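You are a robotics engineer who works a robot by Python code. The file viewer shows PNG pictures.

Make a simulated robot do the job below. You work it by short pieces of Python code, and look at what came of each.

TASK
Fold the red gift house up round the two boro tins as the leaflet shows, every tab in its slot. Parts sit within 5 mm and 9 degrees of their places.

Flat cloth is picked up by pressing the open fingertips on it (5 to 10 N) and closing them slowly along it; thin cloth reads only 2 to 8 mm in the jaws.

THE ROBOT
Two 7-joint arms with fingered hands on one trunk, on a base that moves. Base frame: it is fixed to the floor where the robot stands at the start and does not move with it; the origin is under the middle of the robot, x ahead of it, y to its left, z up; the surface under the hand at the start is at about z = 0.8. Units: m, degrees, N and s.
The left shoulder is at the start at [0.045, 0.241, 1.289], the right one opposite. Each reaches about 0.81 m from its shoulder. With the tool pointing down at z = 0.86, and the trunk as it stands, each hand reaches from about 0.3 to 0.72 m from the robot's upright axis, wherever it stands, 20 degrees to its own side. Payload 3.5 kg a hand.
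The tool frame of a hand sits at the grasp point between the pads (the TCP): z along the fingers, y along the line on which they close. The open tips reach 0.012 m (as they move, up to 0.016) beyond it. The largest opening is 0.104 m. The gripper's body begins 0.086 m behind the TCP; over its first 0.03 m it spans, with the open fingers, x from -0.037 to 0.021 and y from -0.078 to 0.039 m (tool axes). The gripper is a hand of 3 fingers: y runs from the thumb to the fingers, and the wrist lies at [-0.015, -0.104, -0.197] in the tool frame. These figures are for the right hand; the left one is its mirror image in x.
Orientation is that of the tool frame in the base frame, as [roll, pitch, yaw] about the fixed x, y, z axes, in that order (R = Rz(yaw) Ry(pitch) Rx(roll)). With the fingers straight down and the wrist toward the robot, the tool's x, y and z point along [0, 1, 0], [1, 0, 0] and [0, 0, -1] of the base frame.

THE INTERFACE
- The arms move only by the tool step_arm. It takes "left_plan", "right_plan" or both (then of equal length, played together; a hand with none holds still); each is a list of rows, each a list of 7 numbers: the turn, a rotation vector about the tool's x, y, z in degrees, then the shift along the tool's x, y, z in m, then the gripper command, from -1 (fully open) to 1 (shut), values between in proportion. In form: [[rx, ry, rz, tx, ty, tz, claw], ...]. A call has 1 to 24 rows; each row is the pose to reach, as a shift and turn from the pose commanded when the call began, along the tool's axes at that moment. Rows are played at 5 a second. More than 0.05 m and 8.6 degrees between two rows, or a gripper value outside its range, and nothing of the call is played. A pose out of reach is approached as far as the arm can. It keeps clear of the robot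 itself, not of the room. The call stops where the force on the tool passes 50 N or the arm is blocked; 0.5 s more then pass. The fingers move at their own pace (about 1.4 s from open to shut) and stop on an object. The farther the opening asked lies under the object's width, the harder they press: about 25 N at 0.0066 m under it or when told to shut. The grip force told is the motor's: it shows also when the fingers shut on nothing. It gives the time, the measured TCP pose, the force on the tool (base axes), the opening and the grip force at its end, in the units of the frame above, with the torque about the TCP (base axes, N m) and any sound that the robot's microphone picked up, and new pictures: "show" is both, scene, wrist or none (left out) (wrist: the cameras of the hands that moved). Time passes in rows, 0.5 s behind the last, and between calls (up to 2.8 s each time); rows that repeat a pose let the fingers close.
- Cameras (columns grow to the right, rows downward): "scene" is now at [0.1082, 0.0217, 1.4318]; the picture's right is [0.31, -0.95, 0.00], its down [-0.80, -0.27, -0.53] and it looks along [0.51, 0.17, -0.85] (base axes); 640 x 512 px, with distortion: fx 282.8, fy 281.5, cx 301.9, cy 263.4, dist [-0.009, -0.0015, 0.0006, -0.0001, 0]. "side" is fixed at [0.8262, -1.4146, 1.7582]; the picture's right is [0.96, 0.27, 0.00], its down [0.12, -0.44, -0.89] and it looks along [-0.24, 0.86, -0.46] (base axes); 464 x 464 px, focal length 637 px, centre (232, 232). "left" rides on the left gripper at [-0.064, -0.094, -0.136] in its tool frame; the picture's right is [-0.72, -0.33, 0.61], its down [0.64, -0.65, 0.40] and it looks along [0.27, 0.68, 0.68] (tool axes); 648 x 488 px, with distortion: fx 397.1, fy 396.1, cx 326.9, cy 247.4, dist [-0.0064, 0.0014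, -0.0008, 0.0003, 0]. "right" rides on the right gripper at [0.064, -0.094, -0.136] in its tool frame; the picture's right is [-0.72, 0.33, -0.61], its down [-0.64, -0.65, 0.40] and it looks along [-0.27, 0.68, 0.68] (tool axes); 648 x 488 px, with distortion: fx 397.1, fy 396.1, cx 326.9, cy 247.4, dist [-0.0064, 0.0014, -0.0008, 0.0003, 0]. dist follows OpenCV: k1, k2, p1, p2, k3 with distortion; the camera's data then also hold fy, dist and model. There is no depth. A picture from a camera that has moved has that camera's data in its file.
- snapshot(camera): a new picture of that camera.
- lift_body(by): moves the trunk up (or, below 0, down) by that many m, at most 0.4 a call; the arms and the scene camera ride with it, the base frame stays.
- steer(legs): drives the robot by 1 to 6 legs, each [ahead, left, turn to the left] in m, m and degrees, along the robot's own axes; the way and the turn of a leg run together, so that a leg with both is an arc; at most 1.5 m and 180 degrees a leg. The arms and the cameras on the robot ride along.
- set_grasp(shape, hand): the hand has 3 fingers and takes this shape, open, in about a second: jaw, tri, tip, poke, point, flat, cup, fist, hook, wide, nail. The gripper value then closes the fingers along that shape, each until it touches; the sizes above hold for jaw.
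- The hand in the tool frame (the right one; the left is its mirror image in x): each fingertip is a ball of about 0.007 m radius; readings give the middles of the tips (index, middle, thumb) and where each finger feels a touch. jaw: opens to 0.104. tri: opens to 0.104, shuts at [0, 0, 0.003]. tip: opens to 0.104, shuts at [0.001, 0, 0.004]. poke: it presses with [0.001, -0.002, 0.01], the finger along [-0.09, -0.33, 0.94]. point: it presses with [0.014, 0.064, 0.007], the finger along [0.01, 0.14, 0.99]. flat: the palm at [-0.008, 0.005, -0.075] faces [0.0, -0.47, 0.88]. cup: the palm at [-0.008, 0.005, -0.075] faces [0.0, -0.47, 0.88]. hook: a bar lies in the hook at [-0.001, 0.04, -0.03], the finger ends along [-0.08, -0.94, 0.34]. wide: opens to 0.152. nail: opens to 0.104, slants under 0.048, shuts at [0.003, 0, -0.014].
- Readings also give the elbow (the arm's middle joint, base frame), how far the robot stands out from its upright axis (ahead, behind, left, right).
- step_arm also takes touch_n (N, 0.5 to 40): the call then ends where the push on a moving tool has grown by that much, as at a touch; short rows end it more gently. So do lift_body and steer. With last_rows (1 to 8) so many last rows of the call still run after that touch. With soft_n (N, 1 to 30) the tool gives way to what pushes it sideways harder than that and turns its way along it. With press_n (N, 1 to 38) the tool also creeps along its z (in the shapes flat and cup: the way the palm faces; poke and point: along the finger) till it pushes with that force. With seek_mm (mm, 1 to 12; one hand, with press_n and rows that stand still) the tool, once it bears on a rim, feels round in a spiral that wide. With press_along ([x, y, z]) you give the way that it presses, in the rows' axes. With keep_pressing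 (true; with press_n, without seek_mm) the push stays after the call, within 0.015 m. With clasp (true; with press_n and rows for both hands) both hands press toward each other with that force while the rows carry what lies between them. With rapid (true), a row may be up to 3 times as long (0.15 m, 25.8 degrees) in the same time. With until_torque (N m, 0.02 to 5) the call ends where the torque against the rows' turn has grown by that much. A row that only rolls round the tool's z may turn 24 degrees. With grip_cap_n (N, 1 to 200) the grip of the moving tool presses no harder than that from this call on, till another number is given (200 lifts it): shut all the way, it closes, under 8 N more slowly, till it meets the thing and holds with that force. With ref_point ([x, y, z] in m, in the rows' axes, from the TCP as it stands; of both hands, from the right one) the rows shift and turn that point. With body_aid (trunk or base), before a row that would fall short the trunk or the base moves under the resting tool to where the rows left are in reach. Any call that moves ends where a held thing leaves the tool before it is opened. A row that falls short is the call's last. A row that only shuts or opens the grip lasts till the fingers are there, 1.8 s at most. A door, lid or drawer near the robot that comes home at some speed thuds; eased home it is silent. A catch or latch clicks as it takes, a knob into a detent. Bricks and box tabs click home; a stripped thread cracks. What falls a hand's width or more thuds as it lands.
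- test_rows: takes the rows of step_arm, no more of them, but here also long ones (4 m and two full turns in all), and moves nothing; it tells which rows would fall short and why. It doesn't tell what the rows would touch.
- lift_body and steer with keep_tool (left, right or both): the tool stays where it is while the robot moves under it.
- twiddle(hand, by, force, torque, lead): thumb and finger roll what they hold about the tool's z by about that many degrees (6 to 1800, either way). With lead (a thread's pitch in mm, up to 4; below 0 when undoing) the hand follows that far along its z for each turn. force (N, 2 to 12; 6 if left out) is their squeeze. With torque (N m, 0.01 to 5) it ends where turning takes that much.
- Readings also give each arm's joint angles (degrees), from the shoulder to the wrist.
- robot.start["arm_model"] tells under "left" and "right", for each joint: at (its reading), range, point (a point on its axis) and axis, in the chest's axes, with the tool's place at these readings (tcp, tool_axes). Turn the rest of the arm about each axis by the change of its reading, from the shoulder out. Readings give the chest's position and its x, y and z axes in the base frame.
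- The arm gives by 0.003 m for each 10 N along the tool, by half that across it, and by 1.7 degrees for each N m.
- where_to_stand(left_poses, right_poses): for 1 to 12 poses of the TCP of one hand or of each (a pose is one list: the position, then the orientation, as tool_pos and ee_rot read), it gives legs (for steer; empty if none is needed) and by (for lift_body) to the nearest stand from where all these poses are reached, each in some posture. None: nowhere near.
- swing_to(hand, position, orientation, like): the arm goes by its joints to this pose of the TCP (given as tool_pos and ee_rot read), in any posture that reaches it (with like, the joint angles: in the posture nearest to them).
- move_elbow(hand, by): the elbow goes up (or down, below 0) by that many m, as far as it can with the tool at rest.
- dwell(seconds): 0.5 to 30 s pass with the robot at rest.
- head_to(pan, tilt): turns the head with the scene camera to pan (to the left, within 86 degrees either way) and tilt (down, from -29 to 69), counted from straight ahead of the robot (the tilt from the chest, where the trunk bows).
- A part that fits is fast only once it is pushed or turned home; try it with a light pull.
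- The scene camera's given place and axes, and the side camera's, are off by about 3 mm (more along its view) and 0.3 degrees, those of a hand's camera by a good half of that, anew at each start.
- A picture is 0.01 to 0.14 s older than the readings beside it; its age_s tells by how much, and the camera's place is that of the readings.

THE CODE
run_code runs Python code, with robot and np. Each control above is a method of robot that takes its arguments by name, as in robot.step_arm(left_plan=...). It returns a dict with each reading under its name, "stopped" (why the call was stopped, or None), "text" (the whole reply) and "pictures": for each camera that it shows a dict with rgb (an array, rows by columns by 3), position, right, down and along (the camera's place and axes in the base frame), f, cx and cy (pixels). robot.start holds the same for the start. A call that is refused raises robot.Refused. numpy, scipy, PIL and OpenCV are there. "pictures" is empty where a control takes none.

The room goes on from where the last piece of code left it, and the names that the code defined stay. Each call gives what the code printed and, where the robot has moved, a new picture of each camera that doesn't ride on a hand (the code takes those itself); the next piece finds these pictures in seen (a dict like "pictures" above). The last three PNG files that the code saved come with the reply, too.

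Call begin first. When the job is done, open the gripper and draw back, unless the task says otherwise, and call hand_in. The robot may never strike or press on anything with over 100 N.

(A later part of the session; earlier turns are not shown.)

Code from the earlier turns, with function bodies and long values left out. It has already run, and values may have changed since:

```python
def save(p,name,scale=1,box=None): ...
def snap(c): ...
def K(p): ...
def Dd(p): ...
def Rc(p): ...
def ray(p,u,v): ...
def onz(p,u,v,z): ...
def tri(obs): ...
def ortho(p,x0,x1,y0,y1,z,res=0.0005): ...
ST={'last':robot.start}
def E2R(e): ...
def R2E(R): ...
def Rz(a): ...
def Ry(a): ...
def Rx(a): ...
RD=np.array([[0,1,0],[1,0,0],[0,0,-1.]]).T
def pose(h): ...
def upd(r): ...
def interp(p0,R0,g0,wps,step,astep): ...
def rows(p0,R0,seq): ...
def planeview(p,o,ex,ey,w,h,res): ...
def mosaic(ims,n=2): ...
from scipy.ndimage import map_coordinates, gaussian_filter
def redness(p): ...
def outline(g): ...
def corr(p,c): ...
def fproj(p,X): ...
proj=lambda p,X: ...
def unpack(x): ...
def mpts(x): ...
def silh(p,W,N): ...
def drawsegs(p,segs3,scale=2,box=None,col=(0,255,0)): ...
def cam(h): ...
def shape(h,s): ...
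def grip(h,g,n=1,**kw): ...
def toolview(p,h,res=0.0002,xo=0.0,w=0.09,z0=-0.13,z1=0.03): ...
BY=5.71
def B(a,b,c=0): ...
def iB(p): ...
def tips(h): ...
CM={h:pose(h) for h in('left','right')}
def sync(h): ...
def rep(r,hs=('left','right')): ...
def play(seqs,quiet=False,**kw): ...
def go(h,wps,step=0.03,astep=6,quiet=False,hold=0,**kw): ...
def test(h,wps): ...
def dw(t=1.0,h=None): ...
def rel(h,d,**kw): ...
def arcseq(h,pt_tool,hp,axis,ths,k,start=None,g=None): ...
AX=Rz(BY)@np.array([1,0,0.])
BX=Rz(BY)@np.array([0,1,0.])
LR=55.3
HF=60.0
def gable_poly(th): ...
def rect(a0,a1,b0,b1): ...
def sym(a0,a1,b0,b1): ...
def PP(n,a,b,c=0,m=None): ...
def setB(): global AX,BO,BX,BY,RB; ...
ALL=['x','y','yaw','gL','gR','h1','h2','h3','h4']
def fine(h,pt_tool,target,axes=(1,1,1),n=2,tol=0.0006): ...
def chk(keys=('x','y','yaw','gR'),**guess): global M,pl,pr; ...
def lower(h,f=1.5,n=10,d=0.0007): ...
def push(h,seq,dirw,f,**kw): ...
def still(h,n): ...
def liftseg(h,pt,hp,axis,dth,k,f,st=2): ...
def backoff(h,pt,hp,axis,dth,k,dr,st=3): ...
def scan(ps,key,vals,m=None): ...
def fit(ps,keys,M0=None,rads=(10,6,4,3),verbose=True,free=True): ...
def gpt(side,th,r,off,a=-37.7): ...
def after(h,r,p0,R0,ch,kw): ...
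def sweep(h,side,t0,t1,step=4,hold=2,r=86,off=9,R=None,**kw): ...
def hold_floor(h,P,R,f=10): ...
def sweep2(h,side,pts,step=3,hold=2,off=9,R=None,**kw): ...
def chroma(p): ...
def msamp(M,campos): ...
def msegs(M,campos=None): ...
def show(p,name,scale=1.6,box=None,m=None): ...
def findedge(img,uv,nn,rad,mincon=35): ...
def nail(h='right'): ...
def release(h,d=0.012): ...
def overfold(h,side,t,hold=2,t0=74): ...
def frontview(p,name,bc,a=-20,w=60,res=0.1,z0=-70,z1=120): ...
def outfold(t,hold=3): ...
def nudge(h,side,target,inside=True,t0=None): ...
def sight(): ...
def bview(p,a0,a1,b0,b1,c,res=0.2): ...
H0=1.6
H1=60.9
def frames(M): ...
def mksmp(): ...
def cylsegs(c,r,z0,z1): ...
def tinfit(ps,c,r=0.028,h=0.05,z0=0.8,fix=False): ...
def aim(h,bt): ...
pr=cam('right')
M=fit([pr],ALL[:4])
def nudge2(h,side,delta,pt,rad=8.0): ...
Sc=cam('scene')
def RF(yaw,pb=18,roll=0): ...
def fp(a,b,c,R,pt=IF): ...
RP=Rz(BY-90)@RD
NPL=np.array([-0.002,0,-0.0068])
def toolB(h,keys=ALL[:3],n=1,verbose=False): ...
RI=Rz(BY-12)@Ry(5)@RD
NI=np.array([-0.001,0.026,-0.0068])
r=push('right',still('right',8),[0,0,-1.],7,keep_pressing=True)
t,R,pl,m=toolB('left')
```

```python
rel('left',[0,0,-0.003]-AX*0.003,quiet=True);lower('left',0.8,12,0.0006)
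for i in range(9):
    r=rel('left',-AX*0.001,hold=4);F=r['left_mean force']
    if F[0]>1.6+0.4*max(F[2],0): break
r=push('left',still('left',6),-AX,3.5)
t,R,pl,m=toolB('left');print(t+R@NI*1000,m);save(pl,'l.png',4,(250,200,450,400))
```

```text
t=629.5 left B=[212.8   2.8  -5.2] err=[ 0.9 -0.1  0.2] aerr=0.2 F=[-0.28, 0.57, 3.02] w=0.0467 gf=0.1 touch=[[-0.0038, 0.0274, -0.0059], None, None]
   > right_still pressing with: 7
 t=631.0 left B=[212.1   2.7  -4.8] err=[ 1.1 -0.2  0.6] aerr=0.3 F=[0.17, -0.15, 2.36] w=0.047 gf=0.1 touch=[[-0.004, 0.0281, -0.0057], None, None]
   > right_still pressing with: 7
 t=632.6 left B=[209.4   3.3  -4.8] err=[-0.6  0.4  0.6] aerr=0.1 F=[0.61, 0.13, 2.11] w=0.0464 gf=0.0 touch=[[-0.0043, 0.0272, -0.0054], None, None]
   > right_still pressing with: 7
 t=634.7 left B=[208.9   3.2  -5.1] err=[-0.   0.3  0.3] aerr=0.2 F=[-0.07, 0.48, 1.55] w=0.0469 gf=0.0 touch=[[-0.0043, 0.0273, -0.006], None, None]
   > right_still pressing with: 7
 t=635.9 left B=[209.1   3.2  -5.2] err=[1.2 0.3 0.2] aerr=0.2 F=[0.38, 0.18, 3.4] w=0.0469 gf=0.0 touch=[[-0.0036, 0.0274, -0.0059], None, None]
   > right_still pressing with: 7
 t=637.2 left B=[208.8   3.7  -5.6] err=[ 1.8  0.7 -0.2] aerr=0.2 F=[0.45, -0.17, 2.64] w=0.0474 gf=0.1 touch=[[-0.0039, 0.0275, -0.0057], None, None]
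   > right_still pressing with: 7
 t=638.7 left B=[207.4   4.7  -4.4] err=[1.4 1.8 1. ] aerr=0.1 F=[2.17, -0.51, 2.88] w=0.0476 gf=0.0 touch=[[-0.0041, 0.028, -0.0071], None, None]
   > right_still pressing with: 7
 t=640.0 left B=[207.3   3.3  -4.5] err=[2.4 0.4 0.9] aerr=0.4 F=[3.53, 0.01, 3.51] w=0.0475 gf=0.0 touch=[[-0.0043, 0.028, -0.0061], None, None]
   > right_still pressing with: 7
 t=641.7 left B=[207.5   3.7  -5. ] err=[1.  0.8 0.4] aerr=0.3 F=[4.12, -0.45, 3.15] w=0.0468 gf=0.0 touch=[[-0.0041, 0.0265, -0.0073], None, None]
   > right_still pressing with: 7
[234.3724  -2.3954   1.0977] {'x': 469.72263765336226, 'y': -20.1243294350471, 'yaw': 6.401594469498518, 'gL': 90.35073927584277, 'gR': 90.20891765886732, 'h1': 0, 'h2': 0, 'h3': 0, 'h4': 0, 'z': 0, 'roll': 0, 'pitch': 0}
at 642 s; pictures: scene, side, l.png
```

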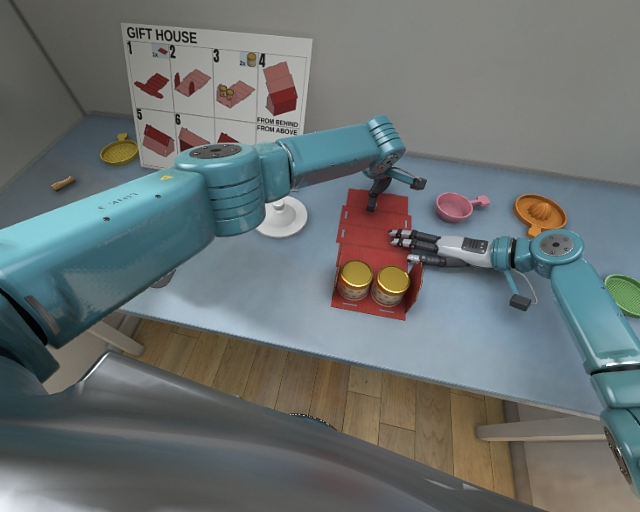

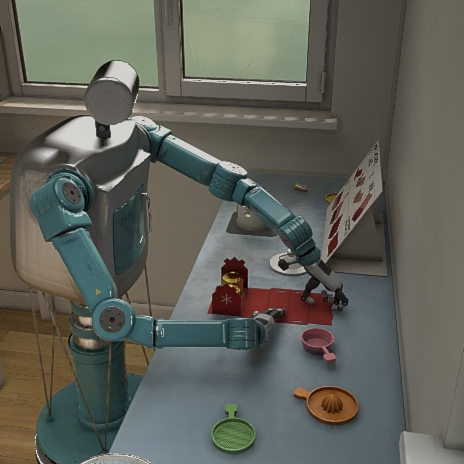

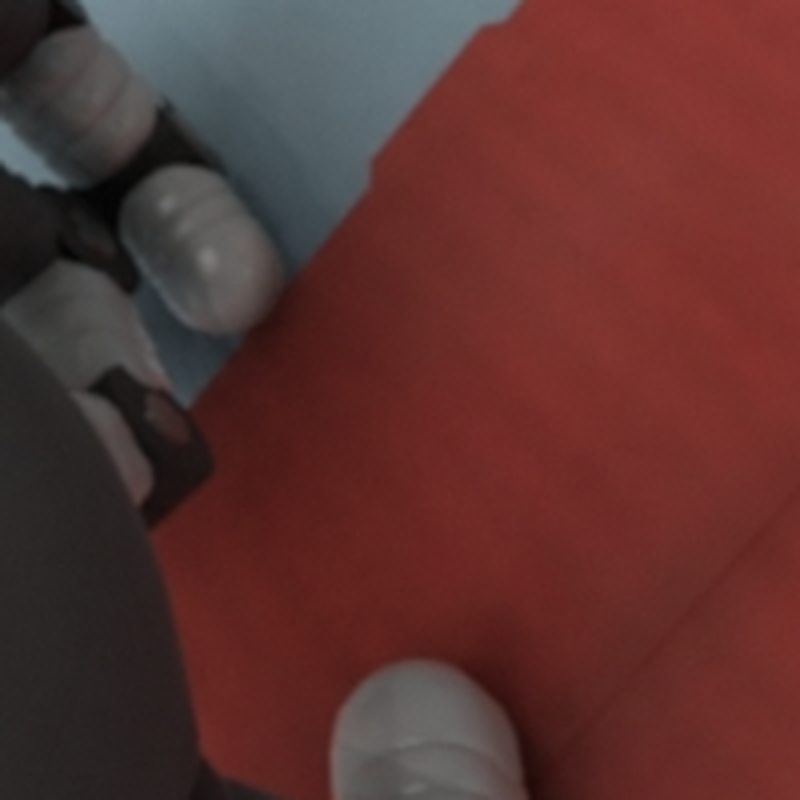

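```python
M.update(x=m['x'],y=m['y'],yaw=m['yaw']);setB()
def nailI():
    p,R=pose('left');return np.round(iB(p+R@NI),1)
def scan2(ps,k1,v1,k2,v2,m=None):
    m=dict(m or M);ims=[chroma(p) for p in ps];best=(-1,)
    for a in v1:
        for b in v2:
            m[k1]=a;m[k2]=b;s=0
            for p,im in zip(ps,ims):
                W,N,D,nm=msamp(m,p['position']);uv=fproj(p,W);nn=fproj(p,W+N*1e-3)-uv;nn/=np.linalg.norm(nn,axis=1)[:,None]+1e-9;w=3 if 'hand' in p else 1.5
                s+=(np.clip(map_coordinates(im,(uv-nn*w).T[::-1],order=1)-map_coordinates(im,(uv+nn*w).T[::-1],order=1),0,60)*(((W-p['position'])@p['along'])>0.03)).sum()
            if s>best[0]: best=(s,a,b)
    m[k1]=float(best[1]);m[k2]=float(best[2]);return m
for i in range(3):
    r=liftseg('left',NI,B(117.8,0,0.5),-BX,7,0.6,2.8,st=1.4)
    pl=cam('left');Sd=cam('side');M=fit([pl,Sd],['x','y','yaw','h3','h4'],scan2([pl,Sd],'h3',np.arange(0,30,2.),'h4',np.arange(0,50,2.)));print(nailI(),iB(PP('front',60,0)))
    if iB(PP('front',60,0))[2]<nailI()[2]-6: break
show(pl,'l.png');show(Sd,'a.png',4,(190,240,380,360))
```

```text
t=643.5 left B=[209.4   4.9   6.7] err=[ 0.9  1.7 -0.2] aerr=0.4 F=[2.3, -1.0, 0.7] w=0.0468 gf=0.0 touch=[[-0.005, 0.0267, -0.0078], None, None]
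   > right_still pressing with: 7
fit {'x': 469.3, 'y': -19.5, 'yaw': 6.7, 'h3': 3.9, 'h4': 3.0} med 0.29 {'floor': 74, 'gL': 49, 'gR': 59, 'back': 27, 'r1': 35, 'r2': 65, 'front': 97}
[234.8  -1.7  12.9] [232.222    1.6363  11.389 ]
 t=645.0 left B=[205.7   4.6  19. ] err=[0.8 1.4 0.2] aerr=0.4 F=[2.1, 0.3, -0.6] w=0.0471 gf=0.1 touch=[[-0.0043, 0.028, -0.0061], None, None]
   > right_still pressing with: 7
fit {'x': 470.3, 'y': -19.8, 'yaw': 6.6, 'h3': 9.4, 'h4': 5.6} med 0.28 {'floor': 78, 'gL': 48, 'gR': 59, 'back': 28, 'r1': 32, 'r2': 69, 'front': 87}
[230.5  -1.9  27.1] [230.8815   1.2331  25.019 ]
 t=646.8 left B=[198.3   4.9  29. ] err=[ 0.9  1.7 -0.2] aerr=0.4 F=[-0.3, -1.3, 0.0] w=0.0471 gf=0.0 touch=None
   > right_still pressing with: 7
fit {'x': 470.5, 'y': -19.1, 'yaw': 6.7, 'h3': -0.5, 'h4': 0.9} med 0.27 {'floor': 70, 'gL': 50, 'gR': 58, 'back': 23, 'r1': 31, 'r2': 70, 'front': 120}
[222.4  -1.7  38.9] [233.9385   2.0072   0.2928]
at 647 s; pictures: scene, side, l.png, a.png
```

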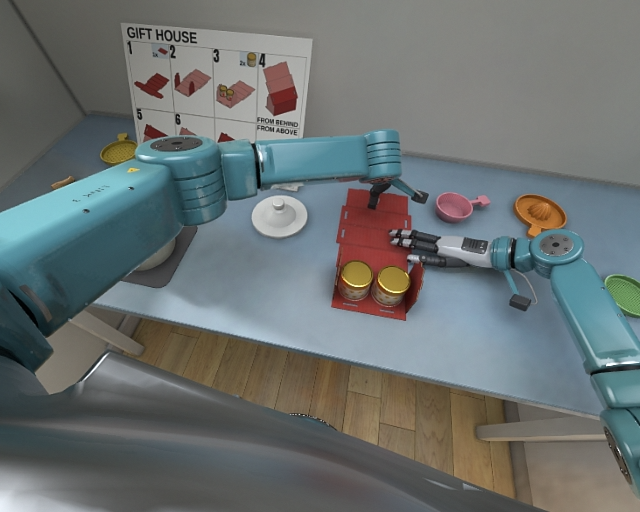

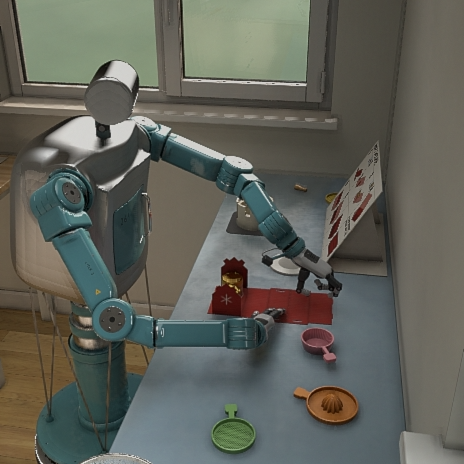

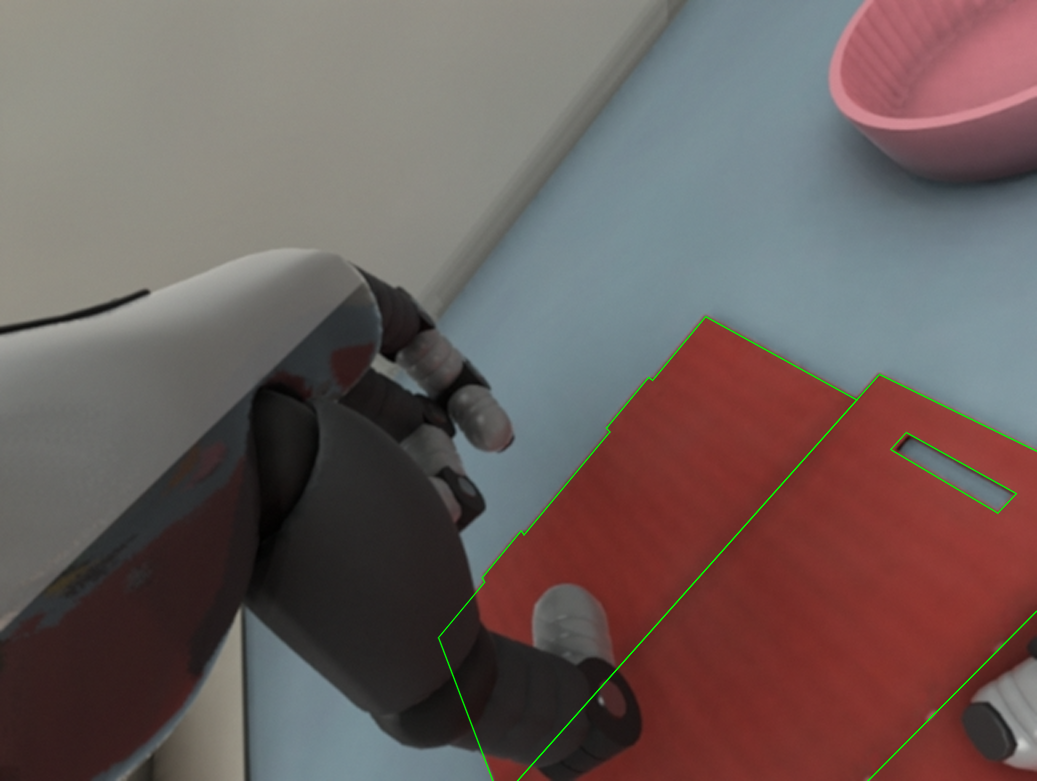

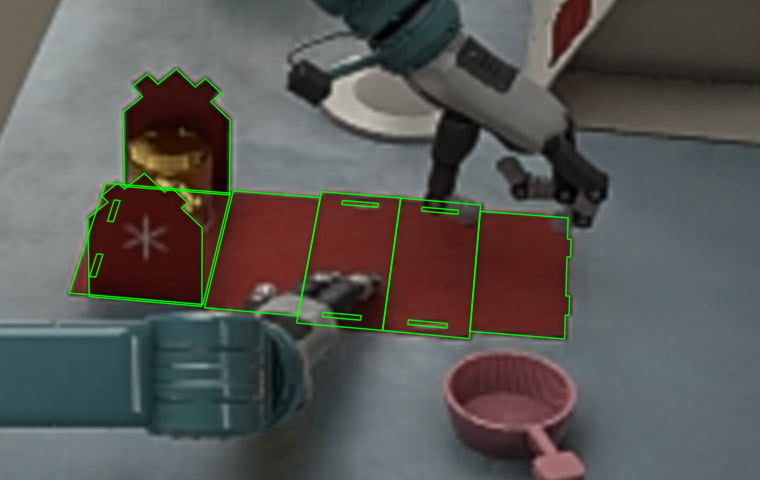

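```python
M.update(h3=0,h4=0);setB()
go('left',[(B(240,-12,25)-RI@NI,RI)],step=0.01,quiet=True)
release('right',0.012)
go('right',[fp(100,-16,16,RF(76))],step=0.008,hold=1,quiet=True)
r=go('right',[fp(100,-16,2,RF(76))],step=0.0015,touch_n=2.5,quiet=True)
r=push('right',still('right',14),[0,0,-1.],11,keep_pressing=True);print(iB(tips('right')[0]),iB(tips('right')[1]),iB(tips('right')[2]))
go('left',[(B(238,-12,3)-RI@NI,RI)],step=0.006,hold=2)
t,R,pl,m=toolB('left');print(t+R@NI*1000,m)
lower('left',0.8,12,0.0006)
for i in range(10):
    r=rel('left',-AX*0.001,hold=4,quiet=True);F=r['left_mean force']
    if F[0]>1.6+0.4*max(F[2],0): break
r=push('left',still('left',6),-AX,6.5)
t,R,pl,m=toolB('left');print(t+R@NI*1000,m);M.update(x=m['x'],y=m['y'],yaw=m['yaw']);setB();show(pl,'l.png')
```

```text
STOP: stopped in row 9 (right hand): the force on the tool changed by as much as was asked; the commanded pose now lies on the row's line, as far along as the tool got
 t=653.0 right B=[ 93.6 -99.3 -46.8] err=[2.2 1.1 0. ] aerr=0.8 F=[0.6, 0.8, 3.7] w=0.0962 gf=0.0 touch=[[0.0127, 0.0943, -0.0189], [-0.011, 0.1054, -0.0146], None]
 t=656.2 right B=[  93.  -101.1  -50.2] err=[ 1.6 -0.6  3.3] aerr=2.3 F=[-0.01, 0.1, 9.19] w=0.0 gf=0.0 touch=[[0.0124, 0.0949, -0.0189], [-0.0114, 0.1061, -0.0151], None]
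   > right_still pressing with: 11
[100.5964 -19.2291   6.6402] [126.1629 -12.7605   5.746 ] [ 63.1279 -54.725   13.9353]
 t=657.9 left B=[212.4  -6.   -3.2] err=[ 0.  -0.5 -1.3] aerr=0.3 F=[0.2, -0.1, -0.11] w=0.0471 gf=0.1 touch=None
   > right_still pressing with: 11
[238.6752 -11.7655   2.6202] {'x': 469.91443805182723, 'y': -19.035376490995745, 'yaw': 6.417839384966527, 'gL': 90.35073927584277, 'gR': 90.20891765886732, 'h1': 0, 'h2': 0, 'h3': 0, 'h4': 0, 'z': 0, 'roll': 0, 'pitch': 0}
 t=665.7 left B=[214.4  -5.2  -4.4] err=[ 1.3 -0.5  0.7] aerr=0.2 F=[0.71, 0.03, 2.65] w=0.0469 gf=0.1 touch=[[-0.0045, 0.0274, -0.0057], None, None]
   > right_still pressing with: 11
 t=678.2 left B=[205.1  -3.2  -5.2] err=[ 1.9  1.5 -0.1] aerr=0.3 F=[5.9, -0.89, 2.49] w=0.0476 gf=0.2 touch=[[-0.0047, 0.0277, -0.0069], None, None]
   > right_still pressing with: 11
[232.3055  -8.2799   0.5691] {'x': 469.12084156897873, 'y': -20.96329192141086, 'yaw': 6.703512852596663, 'gL': 90.35073927584277, 'gR': 90.20891765886732, 'h1': 0, 'h2': 0, 'h3': 0, 'h4': 0, 'z': 0, 'roll': 0, 'pitch': 0}
at 678 s; pictures: scene, side, l.png
```

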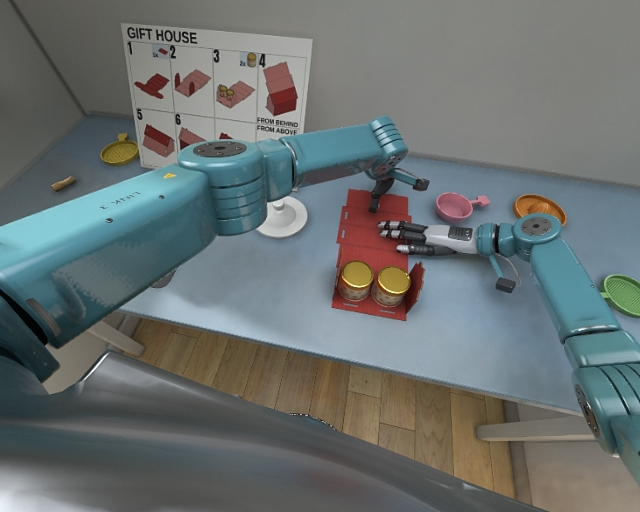

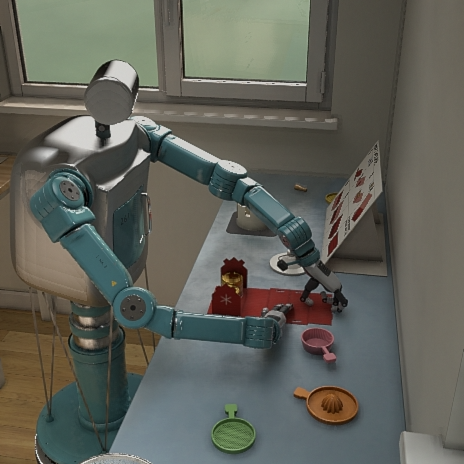

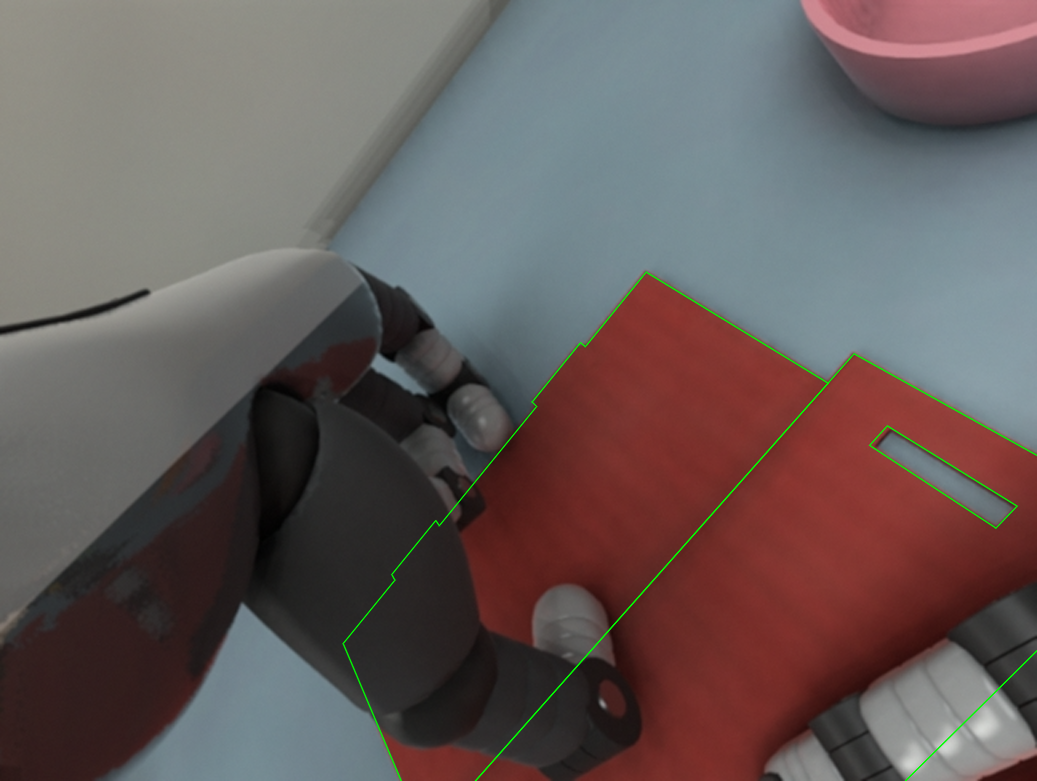

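```python
for i in range(5):
    r=liftseg('left',NI,B(173.1,0,0.5),-BX,10.5,0.0,6.5,st=2.1)
    n=nailI();th=np.degrees(np.arctan2(n[2],n[0]-173.1))
    pl=cam('left');M=fit([pl],['x','y','yaw','h4'],dict(M,h4=th));print(n,th,iB(PP('front',60,0)))
    if np.linalg.norm(r['left_contact_force'])<2.5: break
Sd=cam('side');show(pl,'l.png');show(Sd,'a.png',4,(190,240,380,360))
```

```text
t=679.8 left B=[206.4  -0.    5.6] err=[1.9 3.1 0.2] aerr=0.1 F=[7.8, 1.3, 0.7] w=0.0462 gf=0.0 touch=[[-0.0043, 0.0276, -0.0054], None, None]
   > right_still pressing with: 11
fit {'x': 468.6, 'y': -21.2, 'yaw': 7.0, 'h4': 7.8} med 0.22 {'floor': 0, 'gL': 0, 'gR': 0, 'back': 0, 'r1': 0, 'r2': 29, 'front': 40}
[232.1  -6.7  10.1] 9.714100997191894 [231.9735   1.0553   8.5327]
 t=681.2 left B=[203.8  -0.3  14.9] err=[ 2.2  2.8 -0.7] aerr=0.1 F=[6.2, -0.1, 0.7] w=0.0474 gf=0.1 touch=[[-0.0037, 0.0274, -0.0069], None, None]
   > right_still pressing with: 11
fit {'x': 468.5, 'y': -22.4, 'yaw': 7.0, 'h4': 18.1} med 0.16 {'floor': 0, 'gL': 0, 'gR': 0, 'back': 0, 'r1': 0, 'r2': 27, 'front': 40}
[229.5  -7.   19.4] 18.981763626297038 [229.3387   0.      19.0288]
 t=682.8 left B=[199.1  -1.2  25.3] err=[2.  2.  0.2] aerr=0.2 F=[5.7, 0.9, 0.8] w=0.0465 gf=0.1 touch=[[-0.0042, 0.0276, -0.0062], None, None]
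   > right_still pressing with: 11
fit {'x': 469.1, 'y': -22.3, 'yaw': 7.0, 'h4': 26.9} med 0.19 {'floor': 0, 'gL': 0, 'gR': 0, 'back': 0, 'r1': 0, 'r2': 29, 'front': 41}
[224.8  -7.8  29.9] 30.042364498716946 [226.4066  -0.1726  27.5296]
 t=684.7 left B=[193.   -1.3  35.1] err=[1.6 1.9 1.2] aerr=0.2 F=[4.6, 0.7, 2.8] w=0.0463 gf=0.0 touch=[[-0.0039, 0.0268, -0.007], None, None]
   > right_still pressing with: 11
fit {'x': 467.7, 'y': -20.4, 'yaw': 7.2, 'h4': 40.8} med 0.15 {'floor': 0, 'gL': 0, 'gR': 0, 'back': 0, 'r1': 1, 'r2': 32, 'front': 40}
[218.6  -7.9  39.7] 41.10559151908034 [217.1564   2.5297  39.6201]
 t=686.4 left B=[183.4  -0.9  41.2] err=[1.3 2.3 1.5] aerr=0.3 F=[4.8, 2.8, 3.5] w=0.0463 gf=0.0 touch=[[-0.0008, 0.0271, -0.0079], None, None]
   > right_still pressing with: 11
fit {'x': 467.3, 'y': -22.2, 'yaw': 7.2, 'h4': 51.7} med 0.16 {'floor': 0, 'gL': 0, 'gR': 0, 'back': 0, 'r1': 3, 'r2': 33, 'front': 38}
[209.1  -7.5  45.8] 51.8317252485733 [208.3134   0.9307  47.48  ]
at 686 s; pictures: scene, side, l.png, a.png
```

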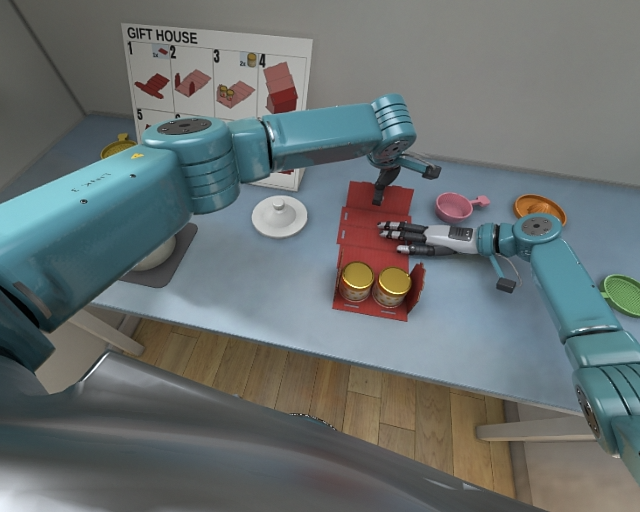

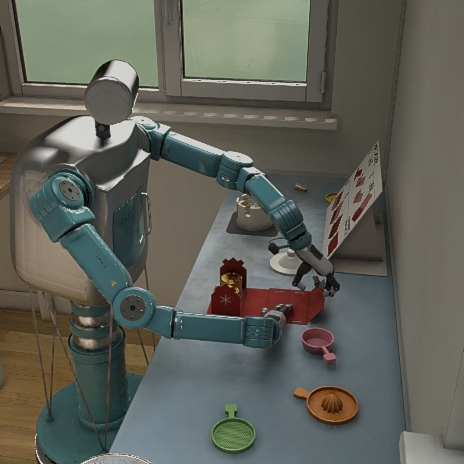

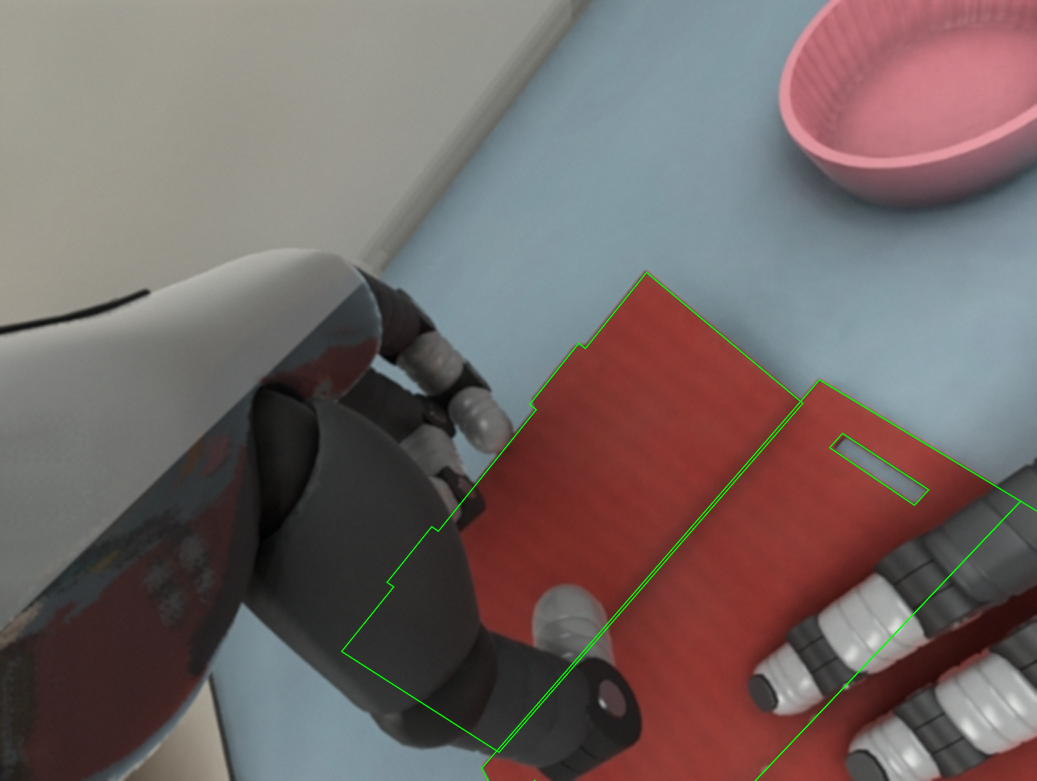

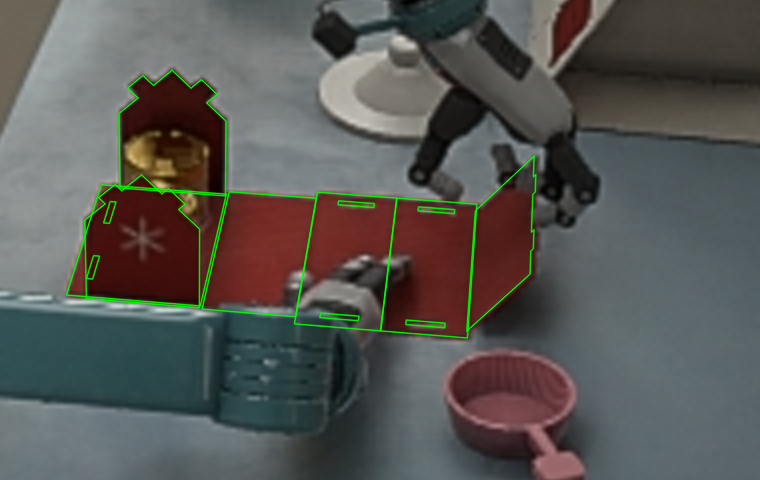

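```python
setB()
r=liftseg('left',NI,B(173.1,0,0.5),-BX,4,0.0,5,st=2);dw(1.5)
r=liftseg('left',NI,B(173.1,0,0.5),BX,12,0.0,4.5,st=3);r=liftseg('left',NI,B(173.1,0,0.5),BX,12,0.0,3.5,st=3)
rel('left',AX*0.012+np.array([0,0,0.008]),step=0.002,hold=1)
pl=cam('left');M=fit([pl],['x','y','yaw','h4'],scan([pl],'h4',np.arange(5,45,1.)));setB();print(iB(PP('front',60,0)));show(pl,'l.png')
```

```text
t=687.4 left B=[182.6  -2.6  43.5] err=[1.3 1.2 0.9] aerr=0.2 F=[3.7, 1.3, 1.8] w=0.0474 gf=0.0 touch=[[-0.0021, 0.0269, -0.0083], None, None]
   > right_still pressing with: 11
 t=690.6 left B=[191.9  -2.2  36.1] err=[1.  1.7 0.9] aerr=0.2 F=[3.8, 0.5, 1.9] w=0.0472 gf=0.1 touch=[[-0.0009, 0.0262, -0.0093], None, None]
   > right_still pressing with: 11
 t=692.1 left B=[198.1  -2.1  26. ] err=[0.6 1.8 1. ] aerr=0.1 F=[4.0, 0.8, 2.8] w=0.047 gf=0.1 touch=[[-0.0009, 0.0275, -0.0093], None, None]
   > right_still pressing with: 11
 t=694.3 left B=[208.8  -3.5  34. ] err=[-0.6  0.2  0.8] aerr=0.1 F=[0.2, -0.3, -0.3] w=0.0471 gf=0.1 touch=None
   > right_still pressing with: 11
fit {'x': 468.1, 'y': -22.2, 'yaw': 7.2, 'h4': 31.1} med 0.16 {'floor': 0, 'gL': 0, 'gR': 0, 'back': 0, 'r1': 0, 'r2': 27, 'front': 46}
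[224.4984   0.      31.355 ]
at 694 s; pictures: scene, side, l.png
```

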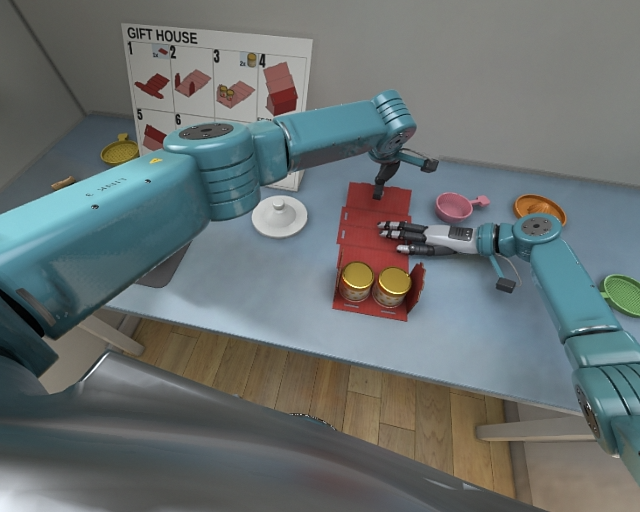

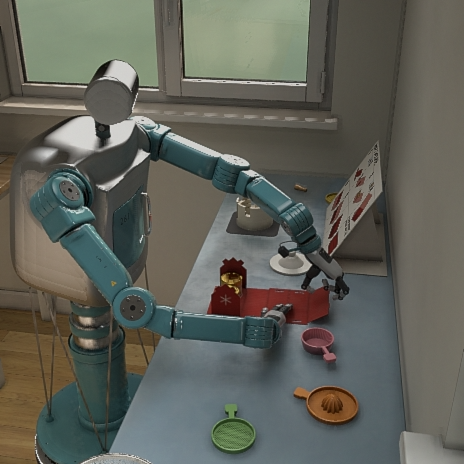

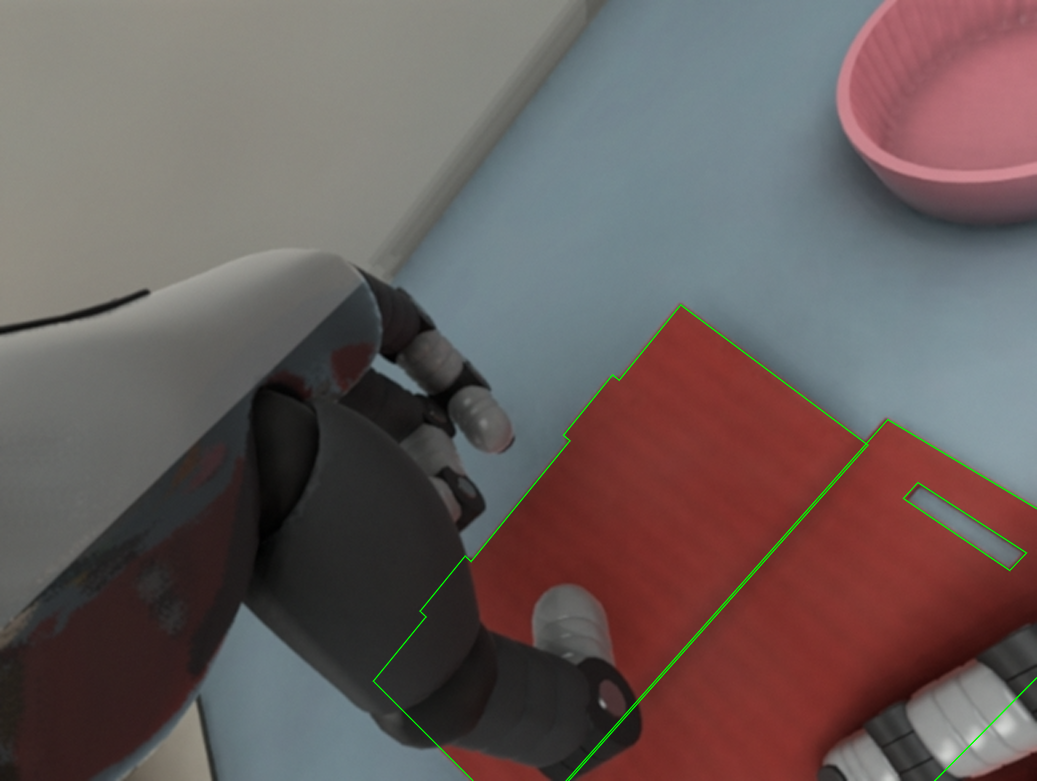

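```python
go('left',[(CM['left'][0]+[0,0,0.05],None)],step=0.015,quiet=True)
release('right',0.015)
go('right',[fp(104,-70,40,RF(65)),fp(106,-104,30,RF(62)),fp(106,-102,11,RF(62))],step=0.012,hold=1)
RT=Rz(BY-55)@Ry(-8)@RD;TB=np.array([0,-0.031,-0.0145])
test('left',[(B(219,88,70)-RT@TB,RT),(B(219,88,12)-RT@TB,RT),(B(218,65,12)-RT@TB,RT),(B(195,65,97)-RT@TB,RT)])
def chain(F,n,d,th0=(0,0,0,25),k=0.0021,rad=8,h1max=90,cur=(0,0,0,31)):
    Ls=[H1,LR,LR,HF];ms=np.array([4.3,4.3,4.3,4.3])*0.00981;a=np.array(cur,float)
    for it in range(60):
        ph=np.radians(np.cumsum(a));pts=[np.array([H0,0.4])]
        for L_,p_ in zip(Ls,ph): pts.append(pts[-1]+L_*np.array([np.cos(p_),np.sin(p_)]))
        u=np.array([np.cos(ph[n]),np.sin(ph[n])]);nn=np.array([-u[1],u[0]]);c=pts[n]+u*d;an=a.copy()
        for j in range(4):
            Mo=(F*((c-pts[j])[0]*nn[1]-(c-pts[j])[1]*nn[0]) if j<=n else 0)-sum(ms[i]*((pts[i]+pts[i+1])[0]/2-pts[j][0]) for i in range(j,4))
            an[j]=max(cur[j],th0[j]+Mo/1000/k-6)
        an[0]=min(an[0],h1max);a=0.6*a+0.4*an
    return a,c-nn*(rad+1),pts
for F in np.arange(0.08,0.42,0.04):
    a,c,pts=chain(F,3,49);print(round(F,2),a.round(1),c.round(1),pts[2].round(1))
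```

```text
t=700.1 right B=[  77.6 -182.5  -41.6] err=[ 0.4 -0.5 -0.4] aerr=0.7 F=[0.1, -0.6, 0.5] w=0.096 gf=0.1 touch=None
every row is in reach
left fingertips at the last pose, as now bent (base frame): [[0.694, 0.023, 0.905], [0.675, 0.058, 0.933], [0.653, 0.068, 0.897]]
0.08 [ 0.  0.  0. 31.] [219.7  17.9] [117.8   0.4]
0.12 [ 0.  0.  0. 31.] [219.7  17.9] [117.8   0.4]
0.16 [ 0.  0.  0. 31.] [219.7  17.9] [117.8   0.4]
0.2 [ 3.2  2.8  1.1 31. ] [216.4  39.5] [117.4   9.6]
0.24 [ 6.6  5.5  3.  31. ] [210.   62.6] [116.2  19.1]
0.28 [ 9.9  8.3  5.  31. ] [201.   84.3] [114.1  28.1]
0.32 [13.  11.1  7.  31. ] [189.7 104.3] [111.4  36.7]
0.36 [15.9 13.9  9.  31. ] [176.6 122.1] [108.2  44.5]
0.4 [18.6 16.6 11.1 31. ] [162.3 137.5] [104.5  51.7]
at 700 s; pictures: scene, side
```

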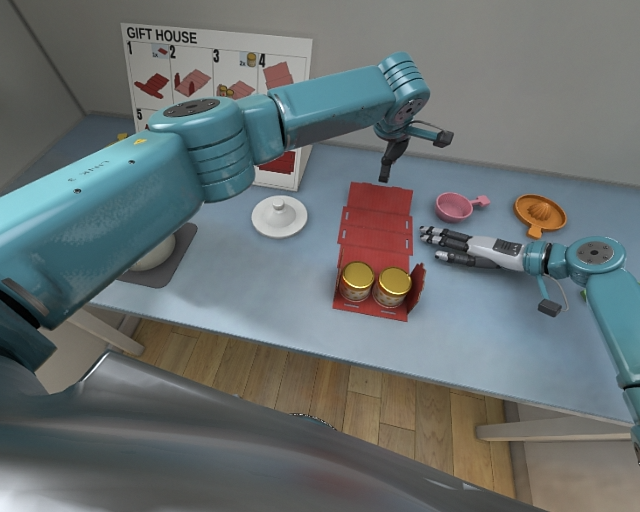

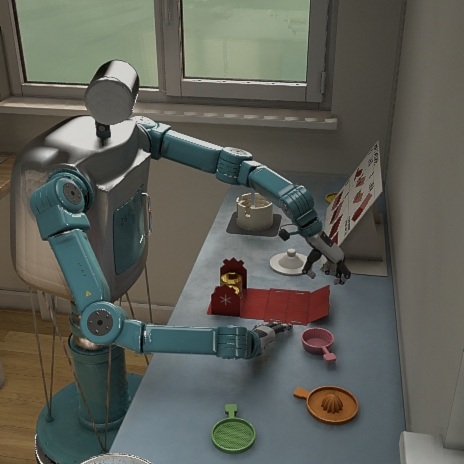

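```python
go('left',[(B(219,88,75)-RT@TB,RT),(B(219,88,13)-RT@TB,RT)],step=0.012,hold=2)
t,R,pl,m=toolB('left',ALL[:3]+['h4']);print(t+R@TB*1000,m);M.update(m);setB()
go('left',[(B(219,65,13)-RT@TB,RT)],step=0.004,hold=2)
t,R,pl,m=toolB('left',ALL[:3]+['h4']);print(t+R@TB*1000,m);show(pl,'l.png',m=m)
```

```text
t=704.3 left B=[237.9  62.8   4.6] err=[0.1 1.2 1.2] aerr=0.2 F=[0.11, -0.02, -0.36] w=0.0471 gf=0.0 touch=None
[217.1573  91.9715  16.2974] {'x': 469.2106144972532, 'y': -22.51836804903524, 'yaw': 6.677670033319471, 'gL': 90.35073927584277, 'gR': 90.20891765886732, 'h1': 0, 'h2': 0, 'h3': 0, 'h4': 31.95261840276203, 'z': 0, 'roll': 0, 'pitch': 0}
 t=706.2 left B=[237.7  40.7   3. ] err=[-0.2  1.7  0. ] aerr=0.2 F=[-0.06, -0.04, -0.21] w=0.0471 gf=0.1 touch=None
[218.368   66.963   13.9349] {'x': 469.73861875890515, 'y': -22.84148704776585, 'yaw': 6.855513269481991, 'gL': 90.35073927584277, 'gR': 90.20891765886732, 'h1': 0, 'h2': 0, 'h3': 0, 'h4': 32.25105519613766, 'z': 0, 'roll': 0, 'pitch': 0}
at 706 s; pictures: scene, side, l.png
```

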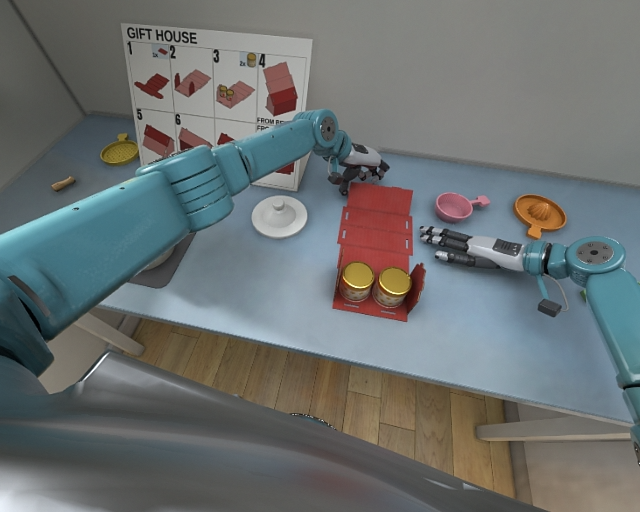

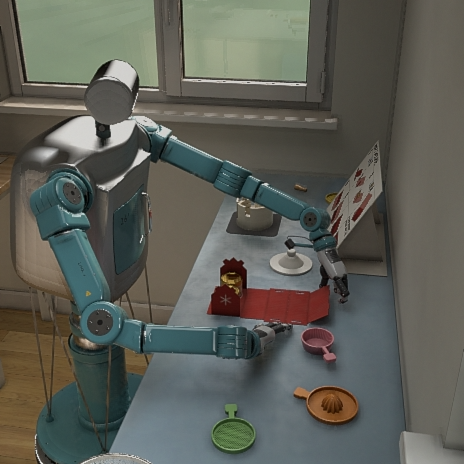

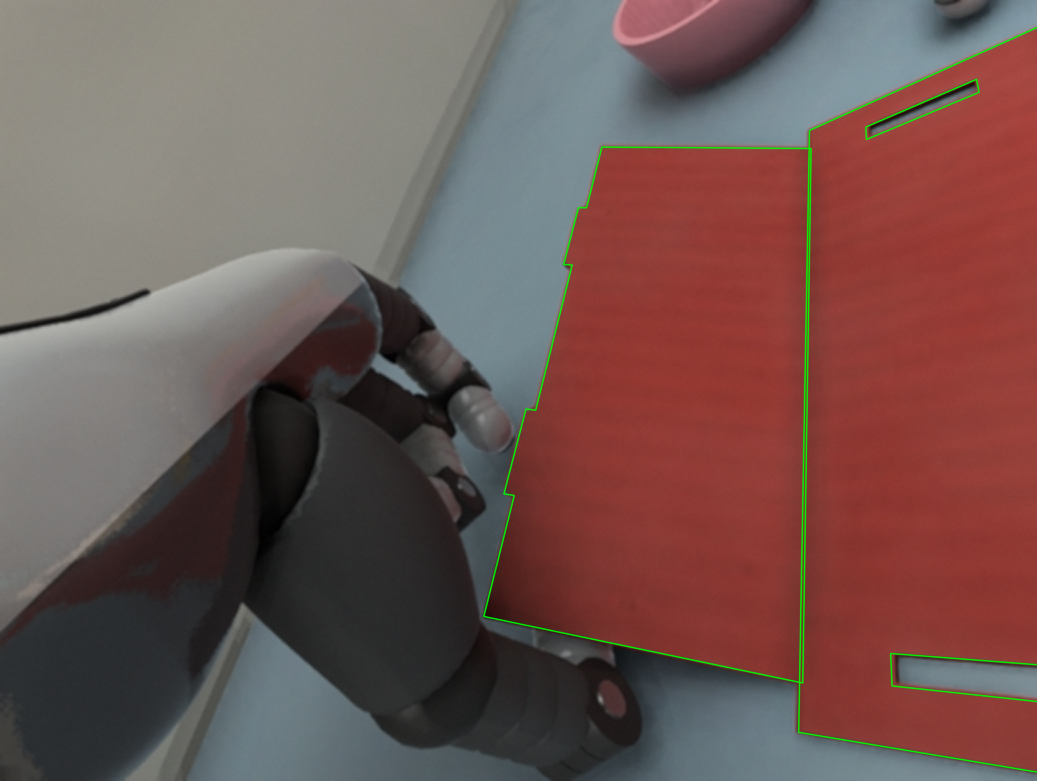

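```python
M.update(m);setB()
go('left',[(B(a,63.5,c)-RT@TB,RT) for a,c in[(219.5,14),(219.5,18),(216,39.5),(209.5,62.6),(200.5,84.3),(195,94)]],step=0.005,hold=2)
CH=['h1','h2','h3','h4']
def allviews(): return [cam('left'),cam('right'),cam('side'),cam('scene')]
def look(keys=None,rads=(12,8,5,3),**guess):
    global M,pl,pr,Sd,Sc
    pl,pr,Sd,Sc=allviews();M=fit([pl,pr,Sd,Sc],keys or ALL[:3]+CH+['pitch','z'],dict(M,**guess),rads=rads)
look(h1=11.5,h2=9.7,h3=6);print(iB(PP('r1',45,-80)))
show(pl,'l.png');show(pr,'r.png');show(Sd,'a.png',4,(190,210,380,360))
```

```text
t=710.7 left B=[215.4  39.1  84.1] err=[1.1 1.7 0.1] aerr=0.1 F=[0.29, 0.11, -0.44] w=0.0471 gf=0.1 touch=[None, None, [-0.007, -0.0387, -0.0206]]
fit {'x': 466.0, 'y': -24.3, 'yaw': 6.0, 'h1': 9.2, 'h2': 6.8, 'h3': 4.2, 'h4': 34.7, 'pitch': -3.2, 'z': 5.6} med 0.26 {'floor': 150, 'gL': 87, 'gR': 126, 'back': 81, 'r1': 138, 'r2': 209, 'front': 285}
[ 98.4492 -82.5527  33.9491]
at 711 s; pictures: scene, side, l.png, r.png, a.png
```

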